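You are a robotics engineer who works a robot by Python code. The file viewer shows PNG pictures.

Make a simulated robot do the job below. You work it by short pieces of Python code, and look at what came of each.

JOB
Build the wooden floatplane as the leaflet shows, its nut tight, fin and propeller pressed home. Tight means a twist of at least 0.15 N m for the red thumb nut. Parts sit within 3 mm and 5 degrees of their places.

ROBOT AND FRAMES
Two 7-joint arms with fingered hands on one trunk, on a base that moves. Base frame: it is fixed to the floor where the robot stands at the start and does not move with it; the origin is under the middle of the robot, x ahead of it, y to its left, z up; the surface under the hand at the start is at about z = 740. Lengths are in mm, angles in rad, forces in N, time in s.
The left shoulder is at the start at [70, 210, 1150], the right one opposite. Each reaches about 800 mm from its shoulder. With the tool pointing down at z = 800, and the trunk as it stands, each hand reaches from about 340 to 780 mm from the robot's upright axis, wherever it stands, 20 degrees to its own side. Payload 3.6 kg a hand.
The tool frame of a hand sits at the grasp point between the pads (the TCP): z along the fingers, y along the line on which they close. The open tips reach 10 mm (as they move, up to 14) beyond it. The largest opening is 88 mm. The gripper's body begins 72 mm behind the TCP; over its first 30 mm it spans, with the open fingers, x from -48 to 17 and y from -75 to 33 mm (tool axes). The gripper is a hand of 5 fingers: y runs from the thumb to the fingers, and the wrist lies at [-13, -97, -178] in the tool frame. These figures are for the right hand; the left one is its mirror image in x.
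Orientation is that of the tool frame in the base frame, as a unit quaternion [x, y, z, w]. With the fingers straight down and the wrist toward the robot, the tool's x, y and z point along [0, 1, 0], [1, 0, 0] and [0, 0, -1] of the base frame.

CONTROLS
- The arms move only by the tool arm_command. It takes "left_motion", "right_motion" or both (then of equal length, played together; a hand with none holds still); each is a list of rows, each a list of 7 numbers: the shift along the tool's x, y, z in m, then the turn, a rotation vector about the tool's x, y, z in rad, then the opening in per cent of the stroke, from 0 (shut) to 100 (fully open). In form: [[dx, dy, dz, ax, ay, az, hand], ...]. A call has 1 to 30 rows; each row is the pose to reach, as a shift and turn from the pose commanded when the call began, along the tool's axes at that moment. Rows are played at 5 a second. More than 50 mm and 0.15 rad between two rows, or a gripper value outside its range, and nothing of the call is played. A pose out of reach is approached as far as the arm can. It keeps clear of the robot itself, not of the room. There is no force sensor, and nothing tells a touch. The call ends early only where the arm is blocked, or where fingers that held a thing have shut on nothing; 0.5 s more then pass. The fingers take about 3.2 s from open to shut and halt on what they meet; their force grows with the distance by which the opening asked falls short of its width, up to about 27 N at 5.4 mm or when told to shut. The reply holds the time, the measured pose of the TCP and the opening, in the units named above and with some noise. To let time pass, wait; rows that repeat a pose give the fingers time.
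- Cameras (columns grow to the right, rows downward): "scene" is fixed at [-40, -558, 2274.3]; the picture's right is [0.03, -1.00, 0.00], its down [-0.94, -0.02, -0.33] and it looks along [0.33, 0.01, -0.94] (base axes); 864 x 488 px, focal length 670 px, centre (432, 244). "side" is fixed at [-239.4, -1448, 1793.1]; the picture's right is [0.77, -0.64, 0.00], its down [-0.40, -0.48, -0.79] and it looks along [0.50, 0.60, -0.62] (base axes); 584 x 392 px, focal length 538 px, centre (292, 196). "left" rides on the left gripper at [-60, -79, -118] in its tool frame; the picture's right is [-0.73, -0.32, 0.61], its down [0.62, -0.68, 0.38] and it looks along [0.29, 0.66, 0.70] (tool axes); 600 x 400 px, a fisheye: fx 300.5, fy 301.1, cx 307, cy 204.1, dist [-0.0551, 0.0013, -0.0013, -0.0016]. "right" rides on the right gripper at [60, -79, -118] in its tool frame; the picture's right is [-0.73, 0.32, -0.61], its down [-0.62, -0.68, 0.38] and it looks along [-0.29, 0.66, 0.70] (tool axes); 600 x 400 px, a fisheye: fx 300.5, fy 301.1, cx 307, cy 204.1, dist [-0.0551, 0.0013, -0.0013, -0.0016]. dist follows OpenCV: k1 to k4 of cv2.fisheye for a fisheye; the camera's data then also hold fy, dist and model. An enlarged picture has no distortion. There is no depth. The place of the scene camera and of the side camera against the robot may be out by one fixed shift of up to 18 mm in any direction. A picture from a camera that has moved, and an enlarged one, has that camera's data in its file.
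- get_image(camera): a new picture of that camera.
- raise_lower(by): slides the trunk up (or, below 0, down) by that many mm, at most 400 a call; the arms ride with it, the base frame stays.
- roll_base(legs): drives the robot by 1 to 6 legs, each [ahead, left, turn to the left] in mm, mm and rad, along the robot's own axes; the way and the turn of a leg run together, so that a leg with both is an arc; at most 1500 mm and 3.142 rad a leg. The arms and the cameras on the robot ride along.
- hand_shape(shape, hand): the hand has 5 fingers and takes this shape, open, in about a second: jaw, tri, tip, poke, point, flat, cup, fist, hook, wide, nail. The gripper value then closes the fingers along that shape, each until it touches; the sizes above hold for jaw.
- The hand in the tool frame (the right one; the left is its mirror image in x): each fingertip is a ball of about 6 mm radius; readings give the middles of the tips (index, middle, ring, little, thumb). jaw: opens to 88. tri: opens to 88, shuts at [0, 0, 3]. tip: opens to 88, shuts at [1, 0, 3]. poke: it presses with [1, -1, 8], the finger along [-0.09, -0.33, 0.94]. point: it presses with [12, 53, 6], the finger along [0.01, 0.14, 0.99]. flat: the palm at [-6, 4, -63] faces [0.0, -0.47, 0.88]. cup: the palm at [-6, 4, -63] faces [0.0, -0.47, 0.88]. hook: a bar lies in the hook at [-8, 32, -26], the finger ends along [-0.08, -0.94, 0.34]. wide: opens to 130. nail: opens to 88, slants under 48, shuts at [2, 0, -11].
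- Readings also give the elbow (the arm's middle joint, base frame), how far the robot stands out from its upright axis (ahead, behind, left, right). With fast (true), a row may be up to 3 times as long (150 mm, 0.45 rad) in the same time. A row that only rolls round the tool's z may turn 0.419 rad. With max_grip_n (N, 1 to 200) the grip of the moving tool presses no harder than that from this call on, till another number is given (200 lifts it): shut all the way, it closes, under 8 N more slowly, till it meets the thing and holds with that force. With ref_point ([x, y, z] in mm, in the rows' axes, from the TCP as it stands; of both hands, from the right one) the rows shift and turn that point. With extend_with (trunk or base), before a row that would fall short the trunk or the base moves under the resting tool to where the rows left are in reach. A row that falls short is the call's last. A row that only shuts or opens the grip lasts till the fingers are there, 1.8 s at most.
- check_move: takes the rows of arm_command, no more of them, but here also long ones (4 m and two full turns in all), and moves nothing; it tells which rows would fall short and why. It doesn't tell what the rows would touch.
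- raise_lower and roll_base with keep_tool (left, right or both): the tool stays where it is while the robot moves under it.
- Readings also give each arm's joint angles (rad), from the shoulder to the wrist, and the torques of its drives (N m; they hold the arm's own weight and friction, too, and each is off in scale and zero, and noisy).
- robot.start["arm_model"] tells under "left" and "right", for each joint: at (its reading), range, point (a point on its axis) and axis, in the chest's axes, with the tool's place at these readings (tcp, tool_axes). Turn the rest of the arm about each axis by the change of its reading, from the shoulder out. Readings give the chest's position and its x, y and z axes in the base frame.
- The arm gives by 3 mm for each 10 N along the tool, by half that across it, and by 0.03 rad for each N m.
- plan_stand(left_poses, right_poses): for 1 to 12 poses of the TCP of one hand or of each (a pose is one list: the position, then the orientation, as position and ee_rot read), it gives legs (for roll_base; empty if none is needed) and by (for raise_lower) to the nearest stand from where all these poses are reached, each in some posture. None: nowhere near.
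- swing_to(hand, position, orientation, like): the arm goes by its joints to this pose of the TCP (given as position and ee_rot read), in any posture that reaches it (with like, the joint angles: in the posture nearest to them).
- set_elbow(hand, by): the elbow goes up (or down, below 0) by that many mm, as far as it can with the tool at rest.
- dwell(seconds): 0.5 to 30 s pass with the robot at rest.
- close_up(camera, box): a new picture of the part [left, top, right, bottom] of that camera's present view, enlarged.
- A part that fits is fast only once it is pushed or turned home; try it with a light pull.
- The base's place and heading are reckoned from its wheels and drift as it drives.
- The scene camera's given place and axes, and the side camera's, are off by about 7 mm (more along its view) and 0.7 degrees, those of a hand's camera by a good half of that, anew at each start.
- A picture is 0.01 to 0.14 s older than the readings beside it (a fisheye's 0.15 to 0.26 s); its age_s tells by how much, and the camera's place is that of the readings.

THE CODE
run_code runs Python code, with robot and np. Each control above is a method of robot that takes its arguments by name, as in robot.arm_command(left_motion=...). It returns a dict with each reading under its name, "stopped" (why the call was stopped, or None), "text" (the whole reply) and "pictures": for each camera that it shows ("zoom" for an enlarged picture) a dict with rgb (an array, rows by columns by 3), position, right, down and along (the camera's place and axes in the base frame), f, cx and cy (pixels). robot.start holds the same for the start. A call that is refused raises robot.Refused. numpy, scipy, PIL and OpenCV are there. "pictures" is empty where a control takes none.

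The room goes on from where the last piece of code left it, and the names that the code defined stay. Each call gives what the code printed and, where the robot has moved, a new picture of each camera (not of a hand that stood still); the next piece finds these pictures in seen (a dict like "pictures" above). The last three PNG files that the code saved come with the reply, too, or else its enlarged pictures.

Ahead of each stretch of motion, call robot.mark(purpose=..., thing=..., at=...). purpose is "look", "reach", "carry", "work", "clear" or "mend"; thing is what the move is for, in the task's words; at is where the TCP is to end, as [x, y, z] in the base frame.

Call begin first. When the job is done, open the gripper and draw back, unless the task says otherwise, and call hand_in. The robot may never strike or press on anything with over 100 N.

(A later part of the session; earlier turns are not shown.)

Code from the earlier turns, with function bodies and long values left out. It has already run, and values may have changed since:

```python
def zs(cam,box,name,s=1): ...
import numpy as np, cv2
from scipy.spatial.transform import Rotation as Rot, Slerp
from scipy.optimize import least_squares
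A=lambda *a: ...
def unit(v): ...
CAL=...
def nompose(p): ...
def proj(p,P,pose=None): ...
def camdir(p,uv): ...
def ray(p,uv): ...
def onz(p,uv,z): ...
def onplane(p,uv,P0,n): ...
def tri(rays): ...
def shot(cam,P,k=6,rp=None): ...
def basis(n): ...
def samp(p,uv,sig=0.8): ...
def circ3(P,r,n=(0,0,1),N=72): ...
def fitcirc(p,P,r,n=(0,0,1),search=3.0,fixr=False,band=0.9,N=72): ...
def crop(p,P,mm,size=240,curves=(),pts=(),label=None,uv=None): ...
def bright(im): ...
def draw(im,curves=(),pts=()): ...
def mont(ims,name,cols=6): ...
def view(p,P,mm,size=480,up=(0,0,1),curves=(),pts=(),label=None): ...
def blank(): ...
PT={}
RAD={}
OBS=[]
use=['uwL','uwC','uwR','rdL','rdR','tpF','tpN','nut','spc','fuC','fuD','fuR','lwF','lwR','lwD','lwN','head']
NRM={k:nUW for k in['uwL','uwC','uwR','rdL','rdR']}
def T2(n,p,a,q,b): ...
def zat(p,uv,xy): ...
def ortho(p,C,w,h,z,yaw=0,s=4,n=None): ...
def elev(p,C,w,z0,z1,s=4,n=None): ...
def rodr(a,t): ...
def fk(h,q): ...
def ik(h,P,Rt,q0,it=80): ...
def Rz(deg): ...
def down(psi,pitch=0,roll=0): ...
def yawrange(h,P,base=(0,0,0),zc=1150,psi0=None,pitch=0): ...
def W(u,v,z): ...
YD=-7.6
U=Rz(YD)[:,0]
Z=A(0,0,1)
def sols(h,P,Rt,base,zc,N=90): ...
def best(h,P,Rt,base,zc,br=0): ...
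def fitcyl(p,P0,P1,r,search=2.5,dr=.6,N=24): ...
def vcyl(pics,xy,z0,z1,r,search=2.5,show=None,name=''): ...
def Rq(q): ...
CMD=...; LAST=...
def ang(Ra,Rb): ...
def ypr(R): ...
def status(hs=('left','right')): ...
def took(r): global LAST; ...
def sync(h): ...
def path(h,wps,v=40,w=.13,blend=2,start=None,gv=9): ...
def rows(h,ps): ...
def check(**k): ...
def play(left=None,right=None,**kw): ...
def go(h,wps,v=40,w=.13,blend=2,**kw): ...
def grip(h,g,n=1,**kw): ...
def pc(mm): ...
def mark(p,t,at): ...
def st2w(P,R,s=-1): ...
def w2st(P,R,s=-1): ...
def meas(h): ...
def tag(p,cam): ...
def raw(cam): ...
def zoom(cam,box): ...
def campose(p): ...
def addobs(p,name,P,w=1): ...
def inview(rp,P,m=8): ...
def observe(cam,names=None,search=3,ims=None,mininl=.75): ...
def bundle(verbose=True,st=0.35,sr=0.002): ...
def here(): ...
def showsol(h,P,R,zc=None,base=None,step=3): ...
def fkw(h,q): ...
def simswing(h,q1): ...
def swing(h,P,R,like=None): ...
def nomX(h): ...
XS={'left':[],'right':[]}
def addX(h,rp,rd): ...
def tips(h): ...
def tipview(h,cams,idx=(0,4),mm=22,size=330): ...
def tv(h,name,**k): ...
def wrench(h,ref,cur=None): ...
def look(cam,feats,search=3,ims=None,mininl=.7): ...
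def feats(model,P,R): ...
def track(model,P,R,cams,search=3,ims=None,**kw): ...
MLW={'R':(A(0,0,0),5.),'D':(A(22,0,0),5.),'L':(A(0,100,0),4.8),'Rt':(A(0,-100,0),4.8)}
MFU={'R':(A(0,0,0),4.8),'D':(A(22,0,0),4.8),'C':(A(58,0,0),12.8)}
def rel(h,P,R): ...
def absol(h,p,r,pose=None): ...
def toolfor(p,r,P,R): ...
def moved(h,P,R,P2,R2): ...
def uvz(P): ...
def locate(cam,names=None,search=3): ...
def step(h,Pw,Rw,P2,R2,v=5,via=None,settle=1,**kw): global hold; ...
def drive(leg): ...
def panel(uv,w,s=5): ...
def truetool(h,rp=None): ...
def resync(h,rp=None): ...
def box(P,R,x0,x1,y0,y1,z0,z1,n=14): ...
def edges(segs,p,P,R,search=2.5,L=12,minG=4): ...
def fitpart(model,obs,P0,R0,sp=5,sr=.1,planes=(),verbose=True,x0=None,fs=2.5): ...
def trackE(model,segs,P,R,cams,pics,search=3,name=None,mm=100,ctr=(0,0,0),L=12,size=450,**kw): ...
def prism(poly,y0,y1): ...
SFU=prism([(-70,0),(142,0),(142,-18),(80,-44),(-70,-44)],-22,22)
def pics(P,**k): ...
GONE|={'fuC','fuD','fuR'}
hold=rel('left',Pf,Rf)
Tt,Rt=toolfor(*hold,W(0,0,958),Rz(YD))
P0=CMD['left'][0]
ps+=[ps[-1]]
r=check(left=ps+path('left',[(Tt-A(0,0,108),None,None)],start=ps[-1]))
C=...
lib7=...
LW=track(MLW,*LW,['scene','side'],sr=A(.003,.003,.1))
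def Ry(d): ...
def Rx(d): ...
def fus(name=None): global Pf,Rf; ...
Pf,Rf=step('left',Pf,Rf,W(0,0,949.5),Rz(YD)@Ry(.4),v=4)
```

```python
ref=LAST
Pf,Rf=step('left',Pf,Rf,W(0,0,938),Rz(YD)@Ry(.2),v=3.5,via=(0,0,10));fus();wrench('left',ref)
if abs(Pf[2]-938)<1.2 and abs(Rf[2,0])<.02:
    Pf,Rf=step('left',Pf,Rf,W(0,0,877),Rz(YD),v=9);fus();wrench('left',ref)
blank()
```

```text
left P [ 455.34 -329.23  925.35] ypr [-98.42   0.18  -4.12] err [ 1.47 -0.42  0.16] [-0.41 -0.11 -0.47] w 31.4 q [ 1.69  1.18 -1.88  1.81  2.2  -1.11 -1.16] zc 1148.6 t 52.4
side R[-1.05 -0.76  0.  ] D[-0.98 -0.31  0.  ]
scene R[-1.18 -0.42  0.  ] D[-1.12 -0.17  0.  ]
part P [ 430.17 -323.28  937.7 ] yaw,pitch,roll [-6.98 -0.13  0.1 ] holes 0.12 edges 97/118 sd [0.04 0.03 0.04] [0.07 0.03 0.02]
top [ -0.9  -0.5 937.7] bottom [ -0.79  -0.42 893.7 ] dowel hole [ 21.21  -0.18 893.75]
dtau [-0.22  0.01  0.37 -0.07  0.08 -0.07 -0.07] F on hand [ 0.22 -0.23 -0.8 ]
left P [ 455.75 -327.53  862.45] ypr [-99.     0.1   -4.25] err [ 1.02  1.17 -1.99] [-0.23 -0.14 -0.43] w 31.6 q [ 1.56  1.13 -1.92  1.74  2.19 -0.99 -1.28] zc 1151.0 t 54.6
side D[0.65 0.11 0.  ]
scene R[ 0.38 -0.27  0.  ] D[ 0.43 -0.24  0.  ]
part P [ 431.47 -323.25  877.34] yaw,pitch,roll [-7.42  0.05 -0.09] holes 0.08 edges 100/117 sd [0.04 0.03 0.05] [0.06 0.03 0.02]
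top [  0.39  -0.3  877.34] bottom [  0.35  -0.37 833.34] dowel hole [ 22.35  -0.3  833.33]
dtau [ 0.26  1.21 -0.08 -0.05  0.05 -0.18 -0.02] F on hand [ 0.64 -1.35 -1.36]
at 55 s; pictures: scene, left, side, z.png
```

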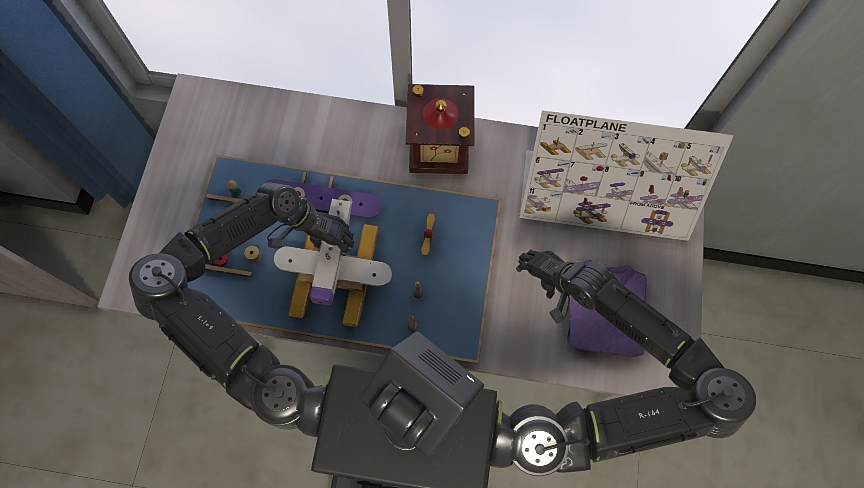

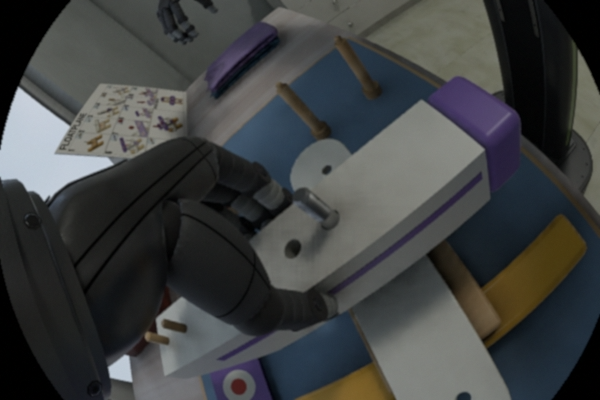

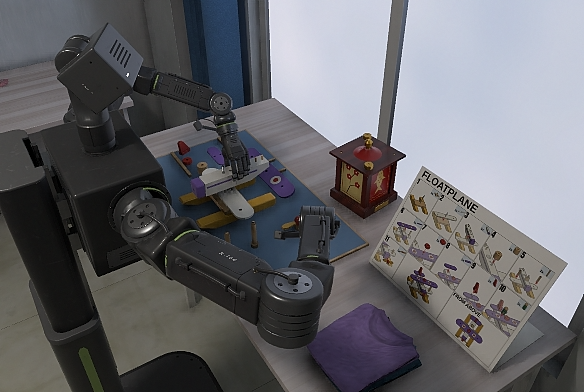

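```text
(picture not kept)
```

```python
ref=LAST
Pf,Rf=step('left',Pf,Rf,W(0,0,849.6),Rz(YD),v=5);fus('a.png');wrench('left',ref)
```

```text
left P [ 456.85 -328.54  837.15] ypr [-99.     0.1   -4.25] err [ 2.46 -0.12  0.44] [-0.31 -0.08 -0.25] w 31.7 q [ 1.49  1.11 -1.92  1.7   2.19 -0.95 -1.32] zc 1151.1 t 56.5
side D[1.47 0.47 0.  ]
scene R[ 0.99 -0.34  0.  ] D[ 1.06 -0.47  0.  ]
part P [ 431.84 -323.5   850.56] yaw,pitch,roll [-7.65 -0.07  0.06] holes 0.1 edges 99/117 sd [0.04 0.03 0.05] [0.06 0.03 0.02]
top [  0.79  -0.49 850.56] bottom [  0.85  -0.45 806.56] dowel hole [ 22.85  -0.47 806.59]
dtau [-0.11  0.35 -0.25  0.59 -0.21  0.04  0.06] F on hand [0.01 0.09 1.07]
at 57 s; pictures: scene, left, side, a.png
```

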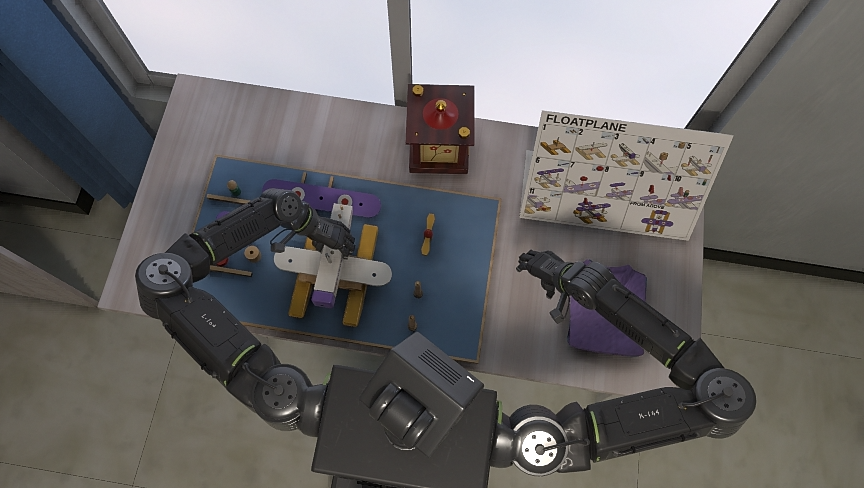

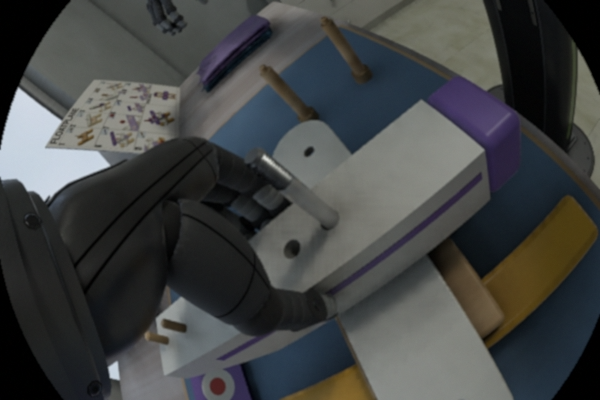

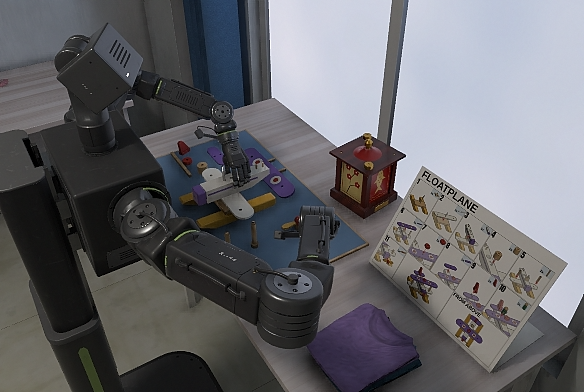

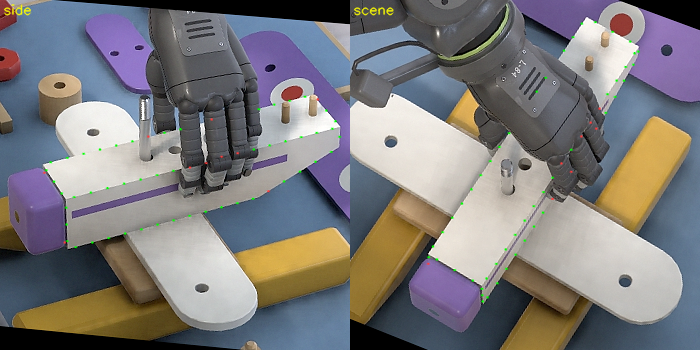

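```python
def margins(lst,zcs=(1150,1200,1250,1280,1320,1360,1400),base=None):
    b=base or here()
    for n,h,P,R in lst: print('%-10s'%n,' '.join('%5.2f'%max(-1,best(h,P,R,b,zc)[0]) for zc in zcs))
margins([('spc','left',(471,-124,770),down(-55)),('spcHi','left',W(0,0,930),down(-55)),('stF L','left',(389,-524,820),down(-70)),('stL L','left',W(0,100,870),down(-55)),('stR L','left',W(0,-100,870),down(-60)),
('stN R','right',(310,-514,820),down(80)),('stR R','right',W(0,-100,870),down(80)),('uw','left',(625,-262,770),down(-7.6,18)),('uwPl','left',W(0,12,920),down(-7.6)),('nut','left',(457,-47,763),down(-97)),('tail','left',(559,-75,762),down(-7.6)),('tailPl','left',W(120,0,880),down(-7.6)),
('fin','left',(484,14,785),down(106)),('finPl','left',W(120,0,900),down(-97.6)),('pilot','left',(639,-59,790),down(-7.6))])
```

```text
spc         0.69  0.71  0.68  0.67  0.63 -1.00 -1.00
spcHi       0.27  0.31  0.38  0.44  0.52  0.63  0.75
stF L       0.38  0.48  0.61  0.70  0.79  0.72  0.65
stL L       0.52  0.59  0.69  0.76  0.87  0.98  0.96
stR L       0.27  0.34  0.45  0.52  0.64  0.77  0.92
stN R       0.35  0.46  0.59  0.66  0.62  0.57  0.50
stR R       0.34  0.33  0.31  0.29  0.25  0.20  0.13
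uw          0.91  0.98  0.98  0.90  0.74 -1.00 -1.00
uwPl        0.07  0.12  0.20  0.27  0.37  0.48  0.59
nut         0.09  0.02 -1.00 -1.00 -1.00 -1.00 -1.00
tail        1.01  1.10  0.94  0.77  0.37 -1.00 -1.00
tailPl      0.48  0.53  0.59  0.63  0.69  0.73  0.81
fin         0.25  0.28  0.32  0.38  0.45 -1.00 -1.00
finPl       0.39  0.41  0.45  0.47  0.46  0.45  0.39
pilot       0.84  0.62 -1.00 -1.00 -1.00 -1.00 -1.00
at 57 s; pictures: none, as the robot has not moved
```

```python
def trunk(by,**kw):
    z0=LAST['trunk travel left (down, up)'][1];took(robot.raise_lower(by=float(by),**kw));keep=kw.get('keep_tool')
    for h in CMD:
        if keep not in(h,'both'): CMD[h][0]=CMD[h][0]+A(0,0,by)
    status()
def shape(h,s):
    took(robot.hand_shape(shape=s,hand=h));CMD[h][2]=100.;print(s,LAST[h+'_width'],LAST[h+'_fingertips'])
def safe(**k):
    r=check(**{h:p for h,p in k.items() if h in('left','right')})
    if 'fall short' in r['text']: raise RuntimeError('would fall short')
    return play(**k)
def check(**k):
    n=max(len(p) for p in k.values());idx=np.unique(np.linspace(0,n-1,min(n,30)).round().astype(int))
    r=robot.check_move(**{h+'_motion':rows(h,[p[min(i,len(p)-1)] for i in idx]) for h,p in k.items()});print('check',n,r['text'].split('fingertips at')[0][:400].rsplit('\n',1)[0]);return r
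mark('clear','fuselage',CMD['left'][0]+A(0,0,110))
grip('left',pc(60));trunk(110)
fus();LW=track(MLW,*LW,['scene','side'],sr=A(.003,.003,.1));observe('side',['spc']);observe('scene',['spc'])
Gs=PT['spc']+A(0,0,-11);Rs=down(-55);Gs=Gs-Rs@A(1.5,0,0)
mark('reach','spacer',Gs)
shape('left','tri')
ps=path('left',[(A(Gs[0],Gs[1]-25,905),down(-62),pc(62)),(Gs+A(0,0,34),Rs,pc(52),25)]);ps+=[ps[-1]]
safe(left=ps)
for k,m in(('wL','L'),('wR','Rt')): PT[k]=LW[0]+LW[1]@MLW[m][0]
OBS[:]=[o for o in OBS if o['name'] not in('wL','wR')]
rp=locate('left',search=5);resync('left',rp);print(LAST['left_fingertips']);observe('side',['spc']);blank()
```

```text
left P [ 456.84 -328.74  834.85] ypr [-99.01  -0.01  -4.37] err [ 2.46 -0.32 -1.86] [-0.19  0.03 -0.25] w 61.9 q [ 1.49  1.11 -1.92  1.7   2.19 -0.95 -1.32] zc 1151.0 t 58.0
left P [ 456.25 -327.84  945.25] ypr [-99.     0.11  -4.36] err [ 1.86  0.58 -1.46] [-0.3   0.03 -0.25] w 61.4 q [ 1.49  1.11 -1.92  1.7   2.19 -0.95 -1.32] zc 1262.1 t 60.0
right P [ 378.26 -777.71 1030.55] ypr [44.91  0.17  0.19] err [-0.58 -0.95 -0.76] [0.12 0.07 0.06] w 72.7 q [ 1.89  1.31 -2.13  2.24  1.47 -0.68  0.01] zc 1262.1 t 60.0
side D[ 0.09 -0.14 -0.  ] C[ 0.1  -0.09  0.  ]
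scene R[-0.07  0.09 -0.  ] D[-0.02  0.02 -0.  ]
part P [ 431.86 -323.49  850.51] yaw,pitch,roll [-7.67 -0.12  0.06] holes 0.11 edges 90/102 sd [0.04 0.03 0.06] [0.06 0.04 0.03]
top [  0.81  -0.49 850.51] bottom [  0.9   -0.44 806.51] dowel hole [ 22.9   -0.47 806.56]
scene L[0.01 0.01 0.  ] Rt[-0.03  0.01 -0.  ]
side L[0.16 0.01 0.  ]
part P [ 431.17 -322.15  806.28] yaw,pitch,roll [-8.03 -0.26 -0.02] holes 0.07 edges 0/0 sd [0.12 0.07 0.33] [0.15 0.17 0.05]
side spc(-0.1 -0.2)
scene spc(-0.1 0.0)
tri 82.8 [[-7.0, 49.2, 2.8], [6.4, 49.8, 3.6], [21.0, -5.8, -43.6], [30.3, -7.5, -47.7], [-0.5, -50.2, 1.7]]
check 13 every row is in reach
left P [ 471.83 -123.78  803.15] ypr [-55.5    0.19  -0.54] err [ 1.9   0.77 -1.54] [-0.47  0.33 -0.5 ] w 53.7 q [ 0.97  1.26 -1.79  1.23  2.71 -0.58 -1.72] zc 1260.0 t 64.1
left uwC(0.6 -0.8) uwR(0.4 0.0) spc(2.3 -1.7) wL(1.9 -1.2)
  located [ 1.38  1.27 -2.36] [ 1.07 -1.14 -2.61] res 0.05
  resync [ 0.55  2.51 -1.95] [-0.36  0.13 -0.39]
[[-7.7, 32.0, 4.3], [6.7, 30.9, 3.3], [21.3, -6.0, -46.6], [30.0, -7.6, -51.1], [0.2, -31.6, 2.7]]
side spc(-0.1 -0.2)
at 64 s; pictures: scene, right, left, side, z.png
```

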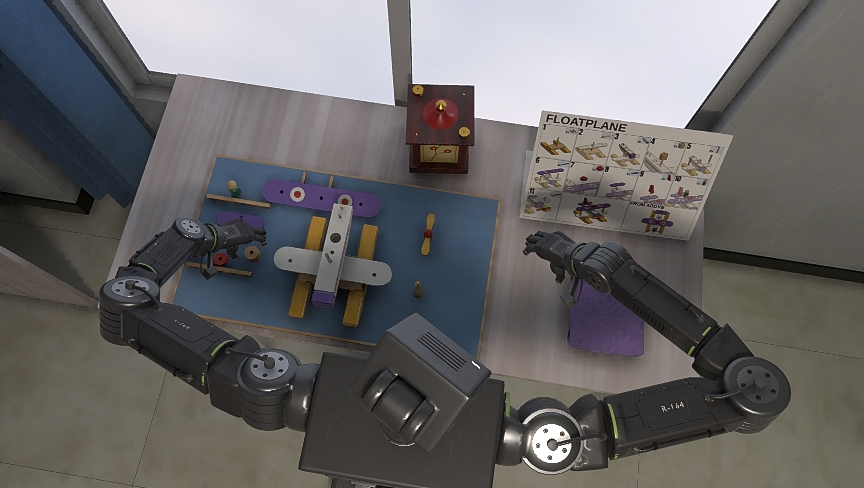

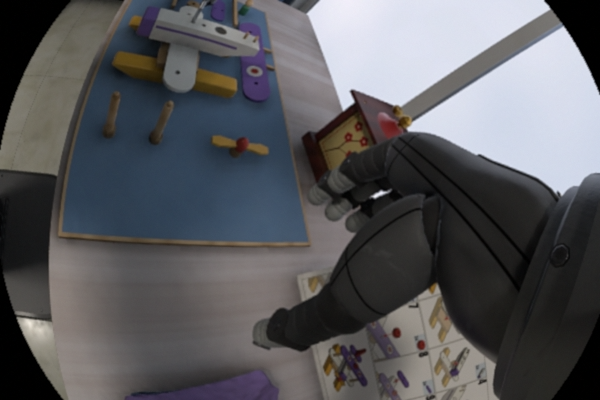

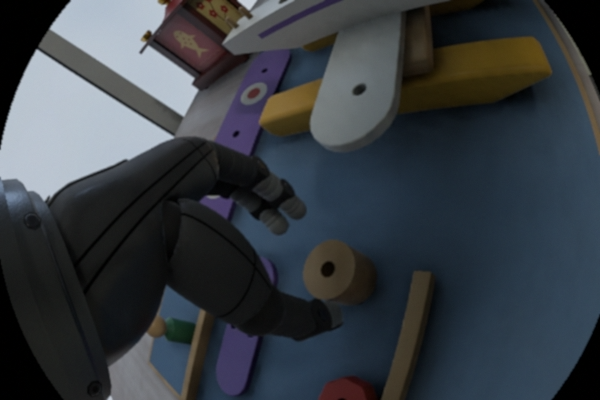

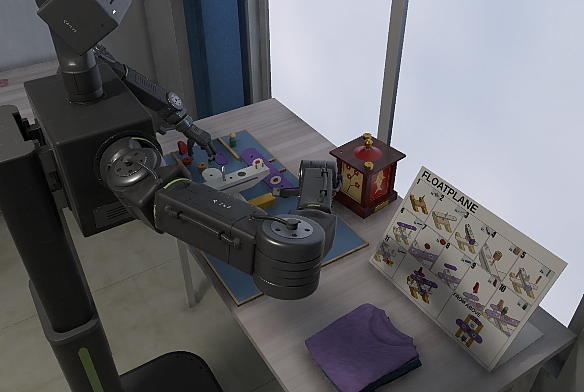

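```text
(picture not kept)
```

```python
for k,m in(('aD','D'),('aC','C')): PT[k]=Pf+Rf@MFU[m][0];RAD[k]=MFU[m][1];use.append(k)
Gs=PT['spc']+A(0,0,-10)
ps=path('left',[(Gs+A(0,0,22),Rs,None,6),(Gs,Rs,pc(46),12)]);ps+=[(Gs,Rs,0)]
play(left=ps,max_grip_n=10);print(LAST['left_fingertips'])
rp=locate('left',[k for k in use if k not in GONE and k!='spc']);GONE.add('spc')
MSP={'H':(A(0,0,0),4.75)}
Ps,Rsp=track(MSP,PT['spc'],np.eye(3),['left','side'],sp=3,sr=.001);hold=rel('left',Ps,Rsp);print(hold[0])
assert LAST['left_width']>22
mark('carry','spacer',W(0,0,869))
Tt,Rt=toolfor(*hold,W(0,0,940),np.eye(3))
ps=path('left',[(Gs+A(0,0,70),None,None,25),(A(455,-200,940),None,None,38),(Tt+A(2,12,10),None,None,35),(Tt,None,None,10)]);ps+=[ps[-1]]
safe(left=ps)
Ps,Rsp=absol('left',*hold);rp=locate('left',search=4);locate('right');ims=[]
Ps,Rsp=track(MSP,Ps,Rsp,['left','side','scene'],sp=3,sr=.001,ims=ims);print(uvz(Ps))
C=Ps-A(0,0,25)
mont([view(p,C,40,400,curves=[circ3(Ps,17),circ3(Ps-A(0,0,29),17),circ3(W(0,0,902.2),3,N=20)])[0] for p in pics(C,left=2.5,side=6,scene=6)],'a.png')
```

```text
left P [ 472.83 -125.48  772.15] ypr [-55.     0.07   0.22] err [ 1.67 -1.79  0.46] [ 0.07 -0.22  0.  ] w 24.9 q [ 0.72  1.18 -1.49  1.12  2.6  -0.59 -1.71] zc 1260.5 t 67.5
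[[-8.0, 17.6, 2.1], [7.5, 17.3, 3.3], [21.6, -6.1, -50.6], [29.8, -5.3, -55.8], [-0.3, -21.7, 2.9]]
left uwC(0.2 -2.3) uwR(-0.1 -1.9) rdR(0.1 -2.0)
  located [ 0.05  2.19 -0.82] [ 1.31  0.06 -1.5 ] res 0.06
left H[ 0.89 -1.77  0.  ]
side H[ 0.15 -1.34  0.  ]
part P [ 471.23 -125.31  781.97] yaw,pitch,roll [0. 0. 0.] holes 0.41 edges 0/0 sd [0.11 0.07 0.11] [0.06 0.06 0.06]
[ -0.87   1.37 -10.28]
check 14 every row is in reach
left P [ 433.26 -324.37  929.25] ypr [-55.    -0.04   0.25] err [ 2.21 -3.09 -0.47] [ 0.18 -0.18  0.  ] w 23.8 q [ 1.    1.36 -1.5   2.11  1.22 -0.58 -0.02] zc 1260.5 t 70.6
left rdL(-0.6 -3.5) wR(0.4 -2.3)
  located [-0.1   1.45 -1.65] [-4.53 -1.13  1.64] res 0.01
right uwL(-0.3 -2.0) uwR(-0.1 -2.0) rdR(-0.2 -1.8) wR(0.1 -1.5) aD(0.3 -1.1) aC(0.4 -1.4)
  located [-1.59 -1.56  0.7 ] [ 0.7   2.55 -0.18] res 0.11
left H[ 0.38 -1.24  0.  ]
side H[-0.11 -1.53  0.  ]
scene H[-0.2  -1.15  0.  ]
part P [ 431.14 -324.09  939.83] yaw,pitch,roll [0. 0. 0.] holes 0.38 edges 0/0 sd [0.1  0.06 0.12] [0.06 0.06 0.06]
[  0.17  -1.18 939.83]
at 71 s; pictures: scene, left, side, a.png
```

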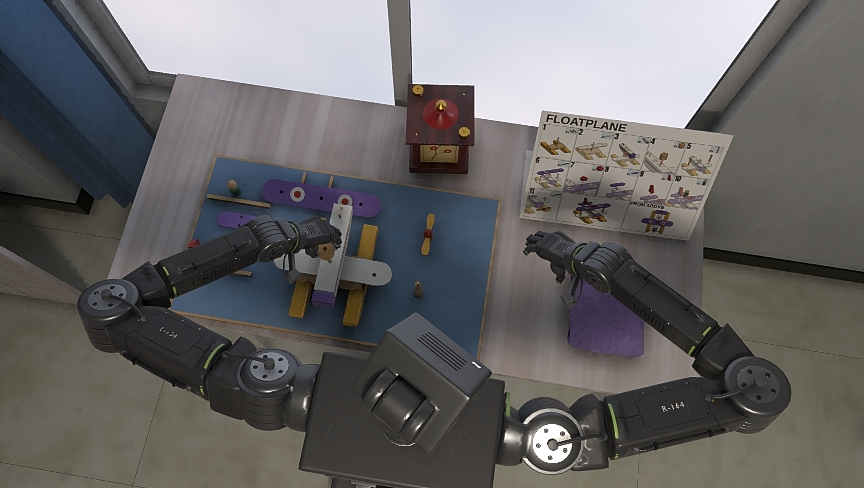

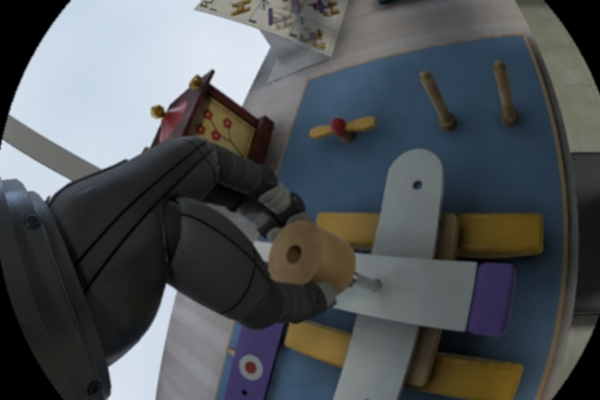

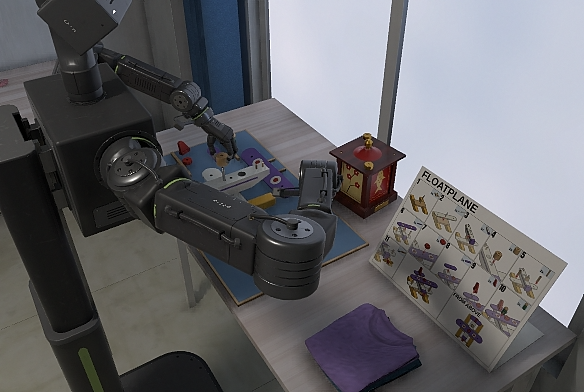

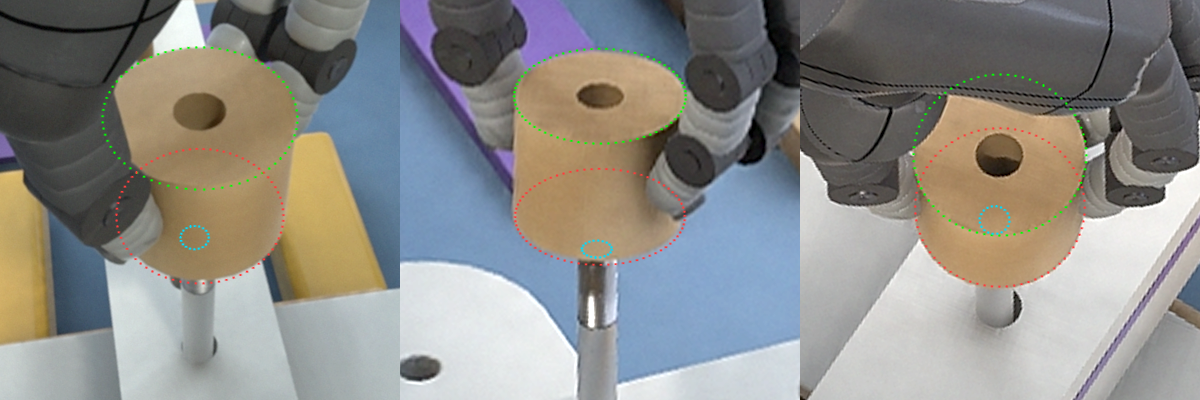

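```python
def ring(r,z,nz,N=36):
    out=[]
    for t in np.arange(N)*2*np.pi/N:
        e=A(np.cos(t),np.sin(t),0);tg=A(-e[1],e[0],0)*r*np.pi/N*.8;c=r*e+A(0,0,z);out.append((c-tg,c+tg,[e,(0,0,nz)]))
    return out
SSP=ring(17,0,1)+ring(17,-29,-1)
def spc(name=None):
    global Ps,Rsp
    locate('left');C=Ps-A(0,0,15)
    Ps,Rsp=trackE(MSP,SSP,Ps,Rsp,['side','scene'],pics(C,side=6,scene=6,right=6),search=2,name=name,mm=30,ctr=(0,0,-15),size=300,sr=A(.1,.1,.001));print('top',uvz(Ps),'bottom',uvz(Ps-29*Rsp[:,2]))
spc('a.png')
vcyl(pics(W(0,0,870),side=6,scene=6,right=6),PT['rod'],856,880,4,1.5,None,'rod');print(PT['rod'])
```

```text
left rdL(-0.1 0.0) wR(-0.1 0.0)
  located [-0.16  1.42 -1.63] [-4.51 -1.21  1.68] res 0.01
side H[-0.02 -0.31  0.  ]
scene H[-0.16  0.08  0.  ]
part P [ 431.24 -323.93  939.71] yaw,pitch,roll [-0.    1.16 -0.43] holes 0.21 edges 64/92 sd [0.05 0.05 0.07] [0.14 0.14 0.06]
top [  0.26  -1.01 939.71] bottom [ -0.29  -1.3  910.72]
rod [ 430.91 -323.51] res [ 0.08 -0.03 -0.06] r [4.   4.57 4.  ]
[ 431.12 -322.9   902.8 ]
at 71 s; pictures: a.png
```

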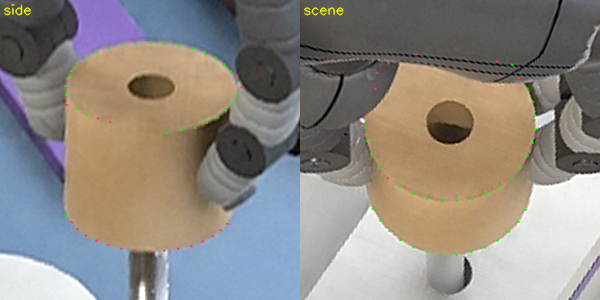

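```python
SSP=ring(17,0,1)+ring(17,-28,-1);spc()
ref=LAST
Ps,Rsp=step('left',Ps,Rsp,W(0,-.15,921),np.eye(3),v=3.5,via=(0,0,13));spc();wrench('left',ref)
if abs(Ps[2]-921)<1.3 and Rsp[2,2]>.998:
    Ps,Rsp=step('left',Ps,Rsp,W(0,-.15,879),np.eye(3),v=9);spc('a.png');wrench('left',ref)
```

```text
left rdL(-0.0 -0.0) wR(0.0 -0.0)
  located [-0.14  1.42 -1.65] [-4.48 -1.2   1.75] res 0.01
side H[-0.05 -0.34  0.  ]
scene H[-0.23 -0.07  0.01]
part P [ 431.19 -323.98  939.7 ] yaw,pitch,roll [-0.01  1.77 -0.73] holes 0.2 edges 80/92 sd [0.04 0.04 0.05] [0.13 0.14 0.06]
top [  0.21  -1.06 939.7 ] bottom [ -0.62  -1.54 910.71]
left P [ 432.56 -324.67  910.85] ypr [-55.11   0.44   1.78] err [ 1.29 -4.44 -0.21] [-0.07  0.05 -0.11] w 23.8 q [ 0.96  1.34 -1.51  2.09  1.11 -0.54  0.02] zc 1260.5 t 72.8
left rdL(0.0 -1.4) wR(0.5 -0.5)
  located [ 0.15  0.23 -1.06] [-2.13 -0.41 -0.19] res 0.01
side H[ 0.02 -0.23  0.  ]
scene H[-0.3  -0.46  0.  ]
part P [ 430.93 -323.46  921.02] yaw,pitch,roll [-0.   -0.    0.02] holes 0.14 edges 92/112 sd [0.04 0.04 0.05] [0.12 0.13 0.06]
top [ -0.12  -0.58 921.02] bottom [ -0.12  -0.57 892.02]
dtau [ 0.8   0.69 -0.61  0.71  0.   -0.02  0.02] F on hand [ 1.52 -0.58 -1.55]
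left P [ 433.96 -323.57  868.35] ypr [-54.9    0.37   1.93] err [ 2.52 -3.75 -0.68] [ 0.09 -0.03  0.11] w 23.7 q [ 0.89  1.27 -1.53  2.    1.04 -0.45  0.04] zc 1260.5 t 74.6
left rdL(-0.7 -1.1) wR(0.3 0.4)
  located [-0.04 -0.27 -1.4 ] [-1.58 -1.02  0.21] res 0.01
side 
scene 
part P [ 432.13 -322.75  879.28] yaw,pitch,roll [-0.01  0.72 -1.1 ] holes None edges 75/135 sd [0.04 0.05 0.06] [0.16 0.13 0.06]
top [  0.98   0.28 879.28] bottom [  0.69  -0.32 850.29]
dtau [ 0.03  0.76 -0.1   0.49 -0.13  0.02  0.04] F on hand [ 0.82 -0.69 -1.49]
at 75 s; pictures: scene, left, side, a.png
```

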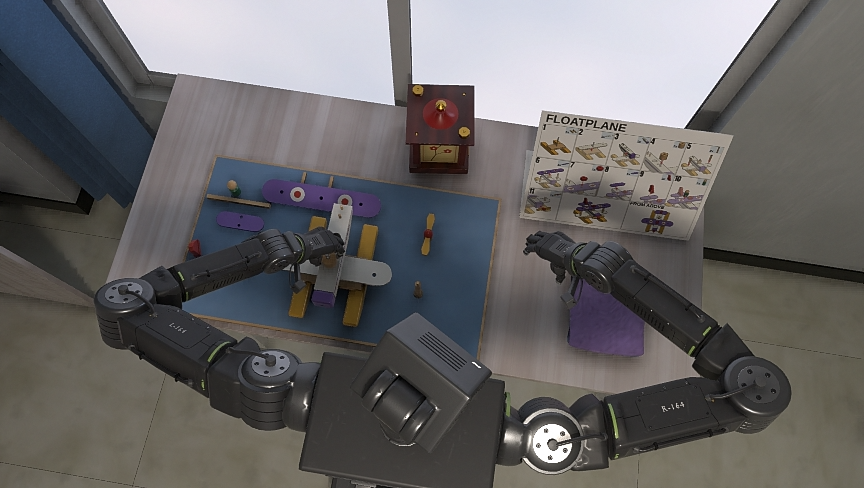

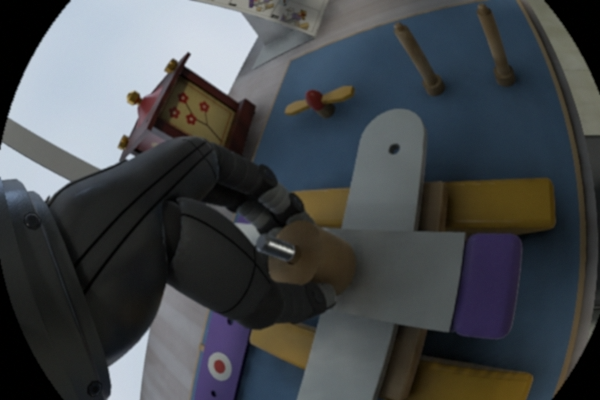

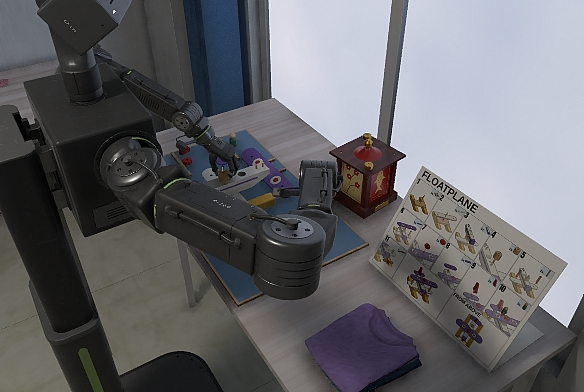

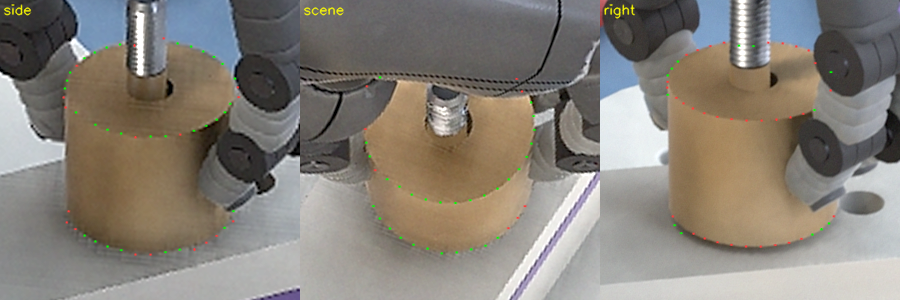

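```python
P0,R0=CMD['left'][:2];Rs=down(-62);Gs=A(*PT['stF'][:2],824)
mark('clear','spacer',P0+A(0,0,55));grip('left',pc(48))
mark('reach','strut',Gs)
ps=path('left',[(P0+A(0,0,62),None,None,22),(A(Gs[0]+6,Gs[1]+30,925),Rs,pc(38),38),(Gs+A(0,0,42),Rs,pc(34),20)]);ps+=[ps[-1]]
safe(left=ps);GONE.add('aD')
LW=track(MLW,*LW,['scene','side'],sp=A(2,2,.1),sr=A(.001,.001,.1))
for k,m in(('wL','L'),('wR','Rt')): PT[k]=LW[0]+LW[1]@MLW[m][0]
rp=locate('left',search=5);print(truetool('left')[0]-CMD['left'][0])
ims=[]
vcyl(pics(Gs-A(0,0,25),scene=6,right=6,side=6),PT['stF'],780,825,7,2.5,ims,'stF');print(PT['stF'])
s=shot('left',PT['stF'],4);Q,rr,inl=fitcirc(s,A(*PT['stF'][:2],839),7,search=4);print(Q,rr,inl);ims.append(view(s,Q,14,200,curves=[circ3(Q,rr)])[0])
s=shot('left',A(*PT['stF'][:2],766),4);Q,rr,inl=fitcirc(s,A(*PT['stF'][:2],765.5),11,search=4);print(Q,rr,inl);ims.append(view(s,Q,20,200,curves=[circ3(Q,rr)])[0])
mont(ims,'a.png')
```

```text
left P [ 433.96 -323.57  867.85] ypr [-54.9    0.37   1.93] err [ 2.52 -3.75 -1.18] [ 0.09 -0.03  0.11] w 48.4 q [ 0.88  1.27 -1.53  2.    1.03 -0.45  0.04] zc 1260.5 t 76.4
check 14 every row is in reach
left P [ 391.17 -527.35  864.95] ypr [-61.81  -0.08   0.14] err [ 1.89 -3.19 -1.05] [ 0.14 -0.08  0.19] w 35.0 q [ 0.87  0.74 -1.52  2.02  0.61 -0.83  0.51] zc 1260.1 t 79.8
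scene 
side L[0.07 0.01 0.  ]
part P [ 431.17 -322.13  806.28] yaw,pitch,roll [-8.07 -0.26 -0.02] holes 0.0 edges 0/0 sd [1.94 0.35 0.1 ] [0.06 0.06 1.13]
left 
  located [0. 0. 0.] [0. 0. 0.] res None
[ 3.18 -3.23 -1.09]
stF [ 390.9  -524.25] res [ 0.29  1.11 -1.26] r [6.88 7.05 6.4 ]
[ 389.28 -524.16  844.22]
[ 389.3  -525.25  839.  ] 6.939124505280556 0.5972222222222222
[ 390.07 -525.55  765.5 ] 11.012200964855696 0.7916666666666666
at 80 s; pictures: scene, left, side, a.png
```

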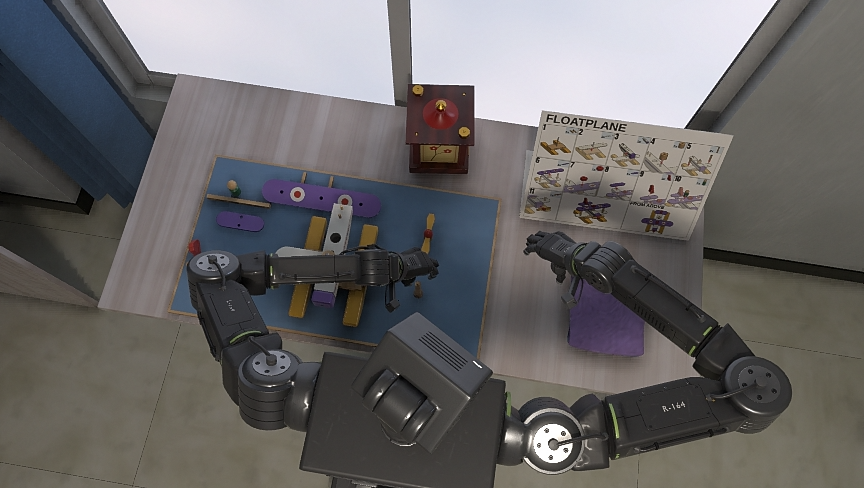

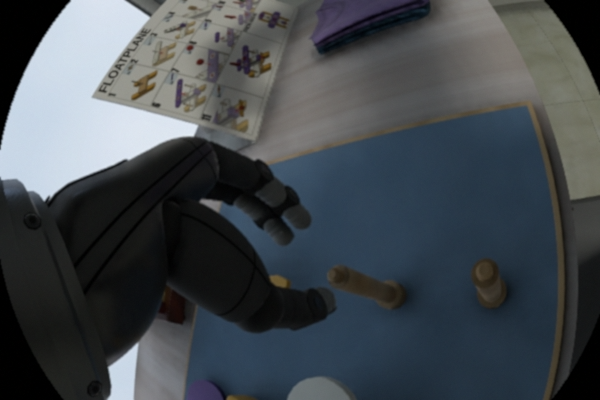

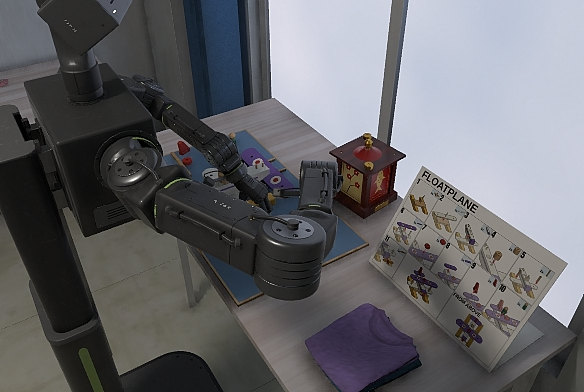

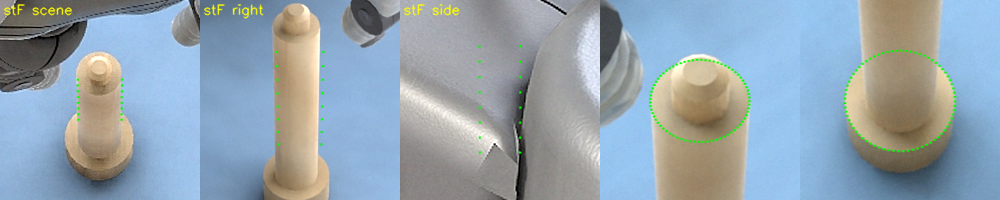

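```python
lib8=r'''
def mount(h):
    x=np.mean(XS[h],0);R=Rot.from_rotvec(x[3:]).as_matrix();d=CAL[h];return x[:3]+R@d[:3],R@Rot.from_rotvec(d[3:]).as_matrix()
if 'MNT' not in globals(): MNT={h:mount(h) for h in CMD}
def campose(p):
    if 'pose' in p: return p['pose']
    h=p['cam']
    if h in CMD: return CMD[h][0]+CMD[h][1]@MNT[h][0],CMD[h][1]@MNT[h][1]
    c,R=nompose(p);d=CAL[h];return c+R@d[:3], R@Rot.from_rotvec(d[3:]).as_matrix()
def loc(h,names=None,search=3,cyl=(),sp=1.2,sr=.003,ims=None,extra=(),mininl=.7):
    """find the hand's true pose from what its camera sees; updates CMD[h]. cyl: (xy,z0,z1,r)"""
    rp=raw(h);c0,R0=campose(rp);L=[];seen_=[]
    for k in (names if names is not None else [k for k in use if k not in GONE]):
        P=PT[k]
        if not inview(rp,P): continue
        s=shot(h,P,rp=rp);uv=proj(s,P)
        if not(20<uv[0]<580 and 20<uv[1]<580): continue
        n=NRM.get(k,(0,0,1)) if not k.startswith('head') else c0-P
        if unit(c0-P)@unit(n)<.2: continue
        Q,rr,inl=fitcirc(s,P,RAD[k],n,search=search)
        if inl>mininl and abs(rr-RAD[k])<.35: L+=[(P,e) for e in basis(Q-c0)];seen_.append(k)
        if ims is not None: ims.append(crop(s,Q,rr*1.7,110,[circ3(Q,rr,n,24)],label='%s %.1f'%(k,inl)))
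    for xy,z0,z1,r in cyl:
        M=A(xy[0],xy[1],(z0+z1)/2)
        if not inview(rp,M): continue
        q,n,rr,g=fitcyl(shot(h,M,3.5,rp),[*xy[:2],z0],[*xy[:2],z1],r,search)
        if abs(rr-r)<.3 and min(g)>3: L.append((M,unit(np.cross(q-c0,Z))));seen_.append('cyl')
    L+=[(m,unit(n-unit(q-c0)*(n@unit(q-c0)))) for m,q,n in extra]
    if not L: print(h,'sees no marks');return rp
    T,R=CMD[h][:2];M=A([l[0] for l in L]);N=A([l[1] for l in L])
    def f(x):
        D=Rot.from_rotvec(x[3:]).as_matrix();c=T+x[:3]+D@(c0-T)
        return np.concatenate([((M-c)*(N@D.T)).sum(1)/.1,x[:3]/sp,x[3:]/sr])
    s=least_squares(f,np.zeros(6),x_scale=[1,1,1,.003,.003,.003],loss='soft_l1',f_scale=2);x=s.x
    CMD[h][:2]=T+x[:3],Rot.from_rotvec(x[3:]).as_matrix()@R
    print(h,'loc',x[:3],np.degrees(x[3:]),'res',(abs(s.fun[:-6]).max()*.1).round(2),' '.join(seen_));return rp
def fitaxis(ps,P,a,s0,s1,r,search=3,nseg=4,sp=3,sr=.1,show=None):
    """cylinder through P along a, between s0 and s1, from its side edges in several pictures"""
    P0,a0=A(P),unit(a);e1,e2=basis(a0);P,a=P0,a0
    for it,se in enumerate((search,1.2)):
        L=[]
        for p in ps:
            ss=np.linspace(s0,s1,nseg+1);cv=[]
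            for u,v in zip(ss[:-1],ss[1:]):
                q,n,rr,g=fitcyl(p,P+a*u,P+a*v,r,se,N=10)
                if abs(rr-r)<.3 and min(g)>3: L.append(((u+v)/2,q,n,p['cam']));cv+=[q+n*rr,q-n*rr]
            if it==1 and show is not None: show.append(view(p,P+a*(s0+s1)/2,abs(s1-s0)*.6+18,300,pts=cv,label=p['cam'])[0])
        f=lambda x:np.concatenate([[n@(P0+x[0]*e1+x[1]*e2+s*(a0+x[2]*e1+x[3]*e2)-q)/.08 for s,q,n,c in L],x[:2]/sp,x[2:]/sr])
        s=least_squares(f,np.zeros(4),loss='soft_l1',f_scale=2);x=s.x;P=P0+x[0]*e1+x[1]*e2;a=unit(a0+x[2]*e1+x[3]*e2)
    sd=np.sqrt(np.diag(np.linalg.pinv(s.jac.T@s.jac)))
    print('axis',P,'dir',a*100,'n',{c:sum(l[3]==c for l in L) for c in {l[3] for l in L}},'res',(abs(s.fun[:-4]).max()*.08).round(2) if L else None,'sd',sd[:2])
    return P,a
def tilt(a,a0=Z):
    c=np.cross(a0,a);return Rot.from_rotvec(c/max(np.linalg.norm(c),1e-9)*np.arctan2(np.linalg.norm(c),a0@a)).as_matrix()
'''
for h in XS: print(h,np.mean(XS[h],0)[:3],np.std(XS[h],0)[:3],len(XS[h]))
locate('right');resync('right');resync('left')
open('lib8.py','w').write(lib8);exec(lib8);print(MNT['left'][0],MNT['right'][0])
for k in('F','N'): PT['ho'+k]=A(*PT['st'+k][:2],765.3);RAD['ho'+k]=11;use.append('ho'+k)
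loc('right');loc('left',cyl=[(PT['stF'],790,830,7),(PT['stN'],790,830,7)],mininl=.6)
Pst,a=fitaxis(pics(Gs-A(0,0,20),scene=6,right=6,left=3.5),A(*PT['stF'][:2],765.3),Z,12,66,7)
ps=path('left',[(Gs+A(0,0,32),Rs,None,6),(Gs,Rs,pc(26),12)]);ps+=[(Gs,Rs,0)]
play(left=ps,max_grip_n=5);print(LAST['left_fingertips'])
loc('right');loc('left',cyl=[(PT['stN'],790,830,7)],mininl=.6);ims=[]
Pst,a=fitaxis(pics(Gs-A(0,0,25),scene=6,right=6,left=3),A(*PT['stF'][:2],765.3),Z,8,48,7,show=ims);mont(ims,'a.png')
```

```text
left [ -59.95  -77.48 -117.02] [1.22 0.53 0.96] 6
right [  59.92  -79.64 -116.85] [0.24 0.13 0.83] 3
right uwL(0.2 -1.8) uwR(0.1 -1.8) rdR(0.0 -1.6)
  located [-0.15 -1.21  0.13] [ 0.33 -0.29 -0.75] res 0.1
  resync [ 0.21  0.65 -0.68] [0.02 0.02 0.09]
  resync [ 3.18 -3.23 -1.09] [ 0.12 -0.1   0.08]
[ -59.57  -76.57 -111.76] [  58.42  -78.12 -113.65]
right loc [-0.63  0.21 -1.41] [ 0.   -0.27  0.04] res 0.1 uwL uwR rdR hoF
left loc [-0.95  1.55  0.33] [-0.02  0.03  0.03] res 0.04 hoF cyl cyl
axis [ 389.49 -523.99  765.3 ] dir [ -0.5   -0.22 100.  ] n {'right': 4, 'left': 4, 'scene': 4} res 0.09 sd [0.08 0.11]
left P [ 390.88 -525.45  822.75] ypr [-61.81  -0.08   0.14] err [ 1.6  -1.29 -1.25] [ 0.14 -0.08  0.19] w 5.5 q [ 0.79  0.72 -1.54  1.92  0.55 -0.74  0.49] zc 1260.0 t 83.2
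[[-7.6, 8.4, 3.7], [6.6, 7.0, 2.1], [20.7, -5.9, -49.9], [30.0, -6.6, -55.2], [0.0, -11.8, 2.4]]
right loc [ 0.2  -0.41  0.6 ] [0.01 0.09 0.02] res 0.19 uwL uwR rdR aC hoF hoN
left loc [ 0.24  0.62 -0.4 ] [ 0.05 -0.09  0.19] res 0.05 hoF hoN cyl
axis [ 390.  -523.7  765.3] dir [-1.07 -1.65 99.98] n {'right': 4, 'left': 4, 'scene': 3} res 0.74 sd [0.1  0.11]
at 83 s; pictures: scene, left, side, a.png
```

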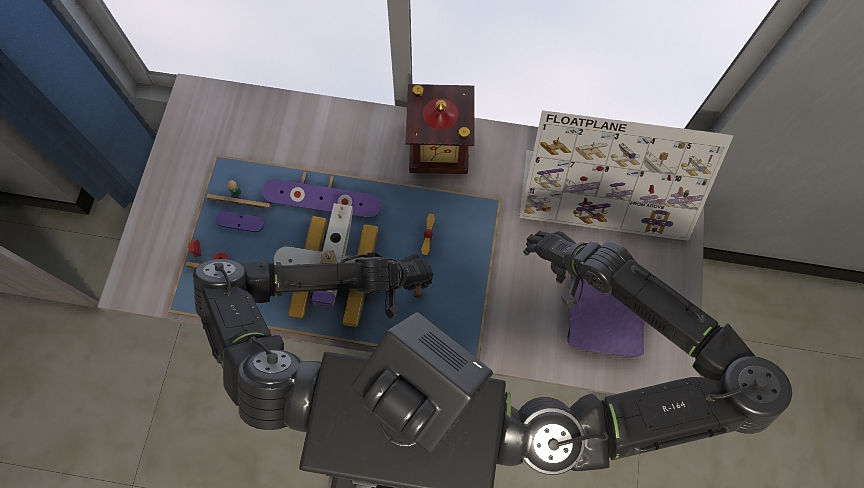

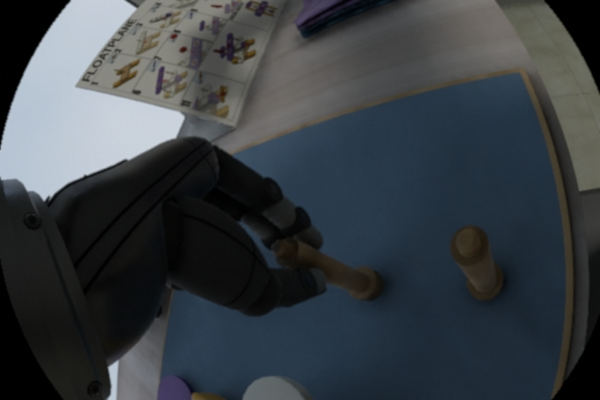

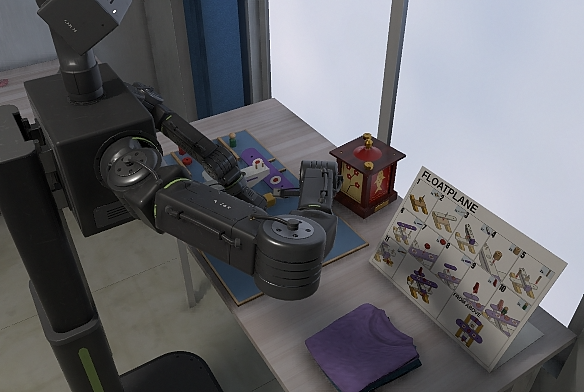

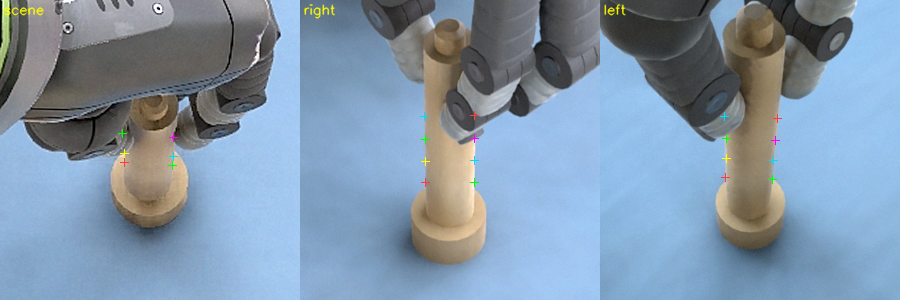

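```python
Rst=tilt(a);hold=rel('left',Pst,Rst)
Tt,Rt=toolfor(*hold,PT['wL']+A(0,0,16),Rz(7));mark('carry','strut',Tt-A(0,0,16))
P0=CMD['left'][0]
ps=path('left',[(P0+A(0,0,14),None,None,7),(P0+A(0,0,85),None,None,30),(W(-50,-110,945),None,None,35),(W(-50,40,948),Rt,None,35),(Tt+A(0,0,50),None,None,28),(Tt,None,None,16)]);ps+=[ps[-1]]
safe(left=ps);print(LAST['left_fingertips'])
def strut(h,hole,cams,name='a.png',s1=46):
    global Pst,Rst
    loc(h,cyl=[(PT['rod'],880,886,4)] if 0 else []);ims=[]
    pp=pics(Pst+Rst[:,2]*18,**cams)
    Pst,a=fitaxis(pp,Pst,Rst[:,2],2,s1,7);Rst=tilt(a,Rst[:,2])@Rst
    print('pin tip - hole',Pst-5*a-hole)
    mont([view(p,Pst,24,360,curves=[circ3(Pst,7,a,36),circ3(hole,4.8,N=30),circ3(Pst-5*a,4,a,20)],label=p['cam'])[0] for p in pp],name)
Pst,Rst=absol('left',*hold);loc('right')
strut('left',PT['wL'],dict(side=6,scene=6,left=3,right=6))
```

```text
check 21 every row is in reach
left P [ 446.34 -224.51  880.75] ypr [-54.88   0.52  -1.01] err [ 1.12 -2.52  0.22] [-0.06  0.11 -0.08] w 4.1 q [ 0.86  1.43 -1.47  1.81  1.88 -0.46 -0.83] zc 1260.2 t 88.3
[[-7.6, 8.4, 3.7], [7.7, 7.1, 4.0], [21.9, -4.4, -53.7], [30.3, -5.0, -58.0], [0.4, -12.4, 2.4]]
right loc [0.18 0.86 0.38] [-0.05  0.03 -0.01] res 0.33 uwL uwR rdR wR aC hoF hoN
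left loc [0.33 0.71 0.23] [-0.07 -0.08 -0.  ] res 0.17 uwL wR aC hoF
axis [ 444.14 -221.26  822.24] dir [ 2.94 -3.01 99.91] n {'right': 3, 'side': 4, 'left': 3, 'scene': 3} res 0.12 sd [0.09 0.09]
pin tip - hole [-1.21  2.01 11.  ]
at 88 s; pictures: scene, left, side, a.png
```

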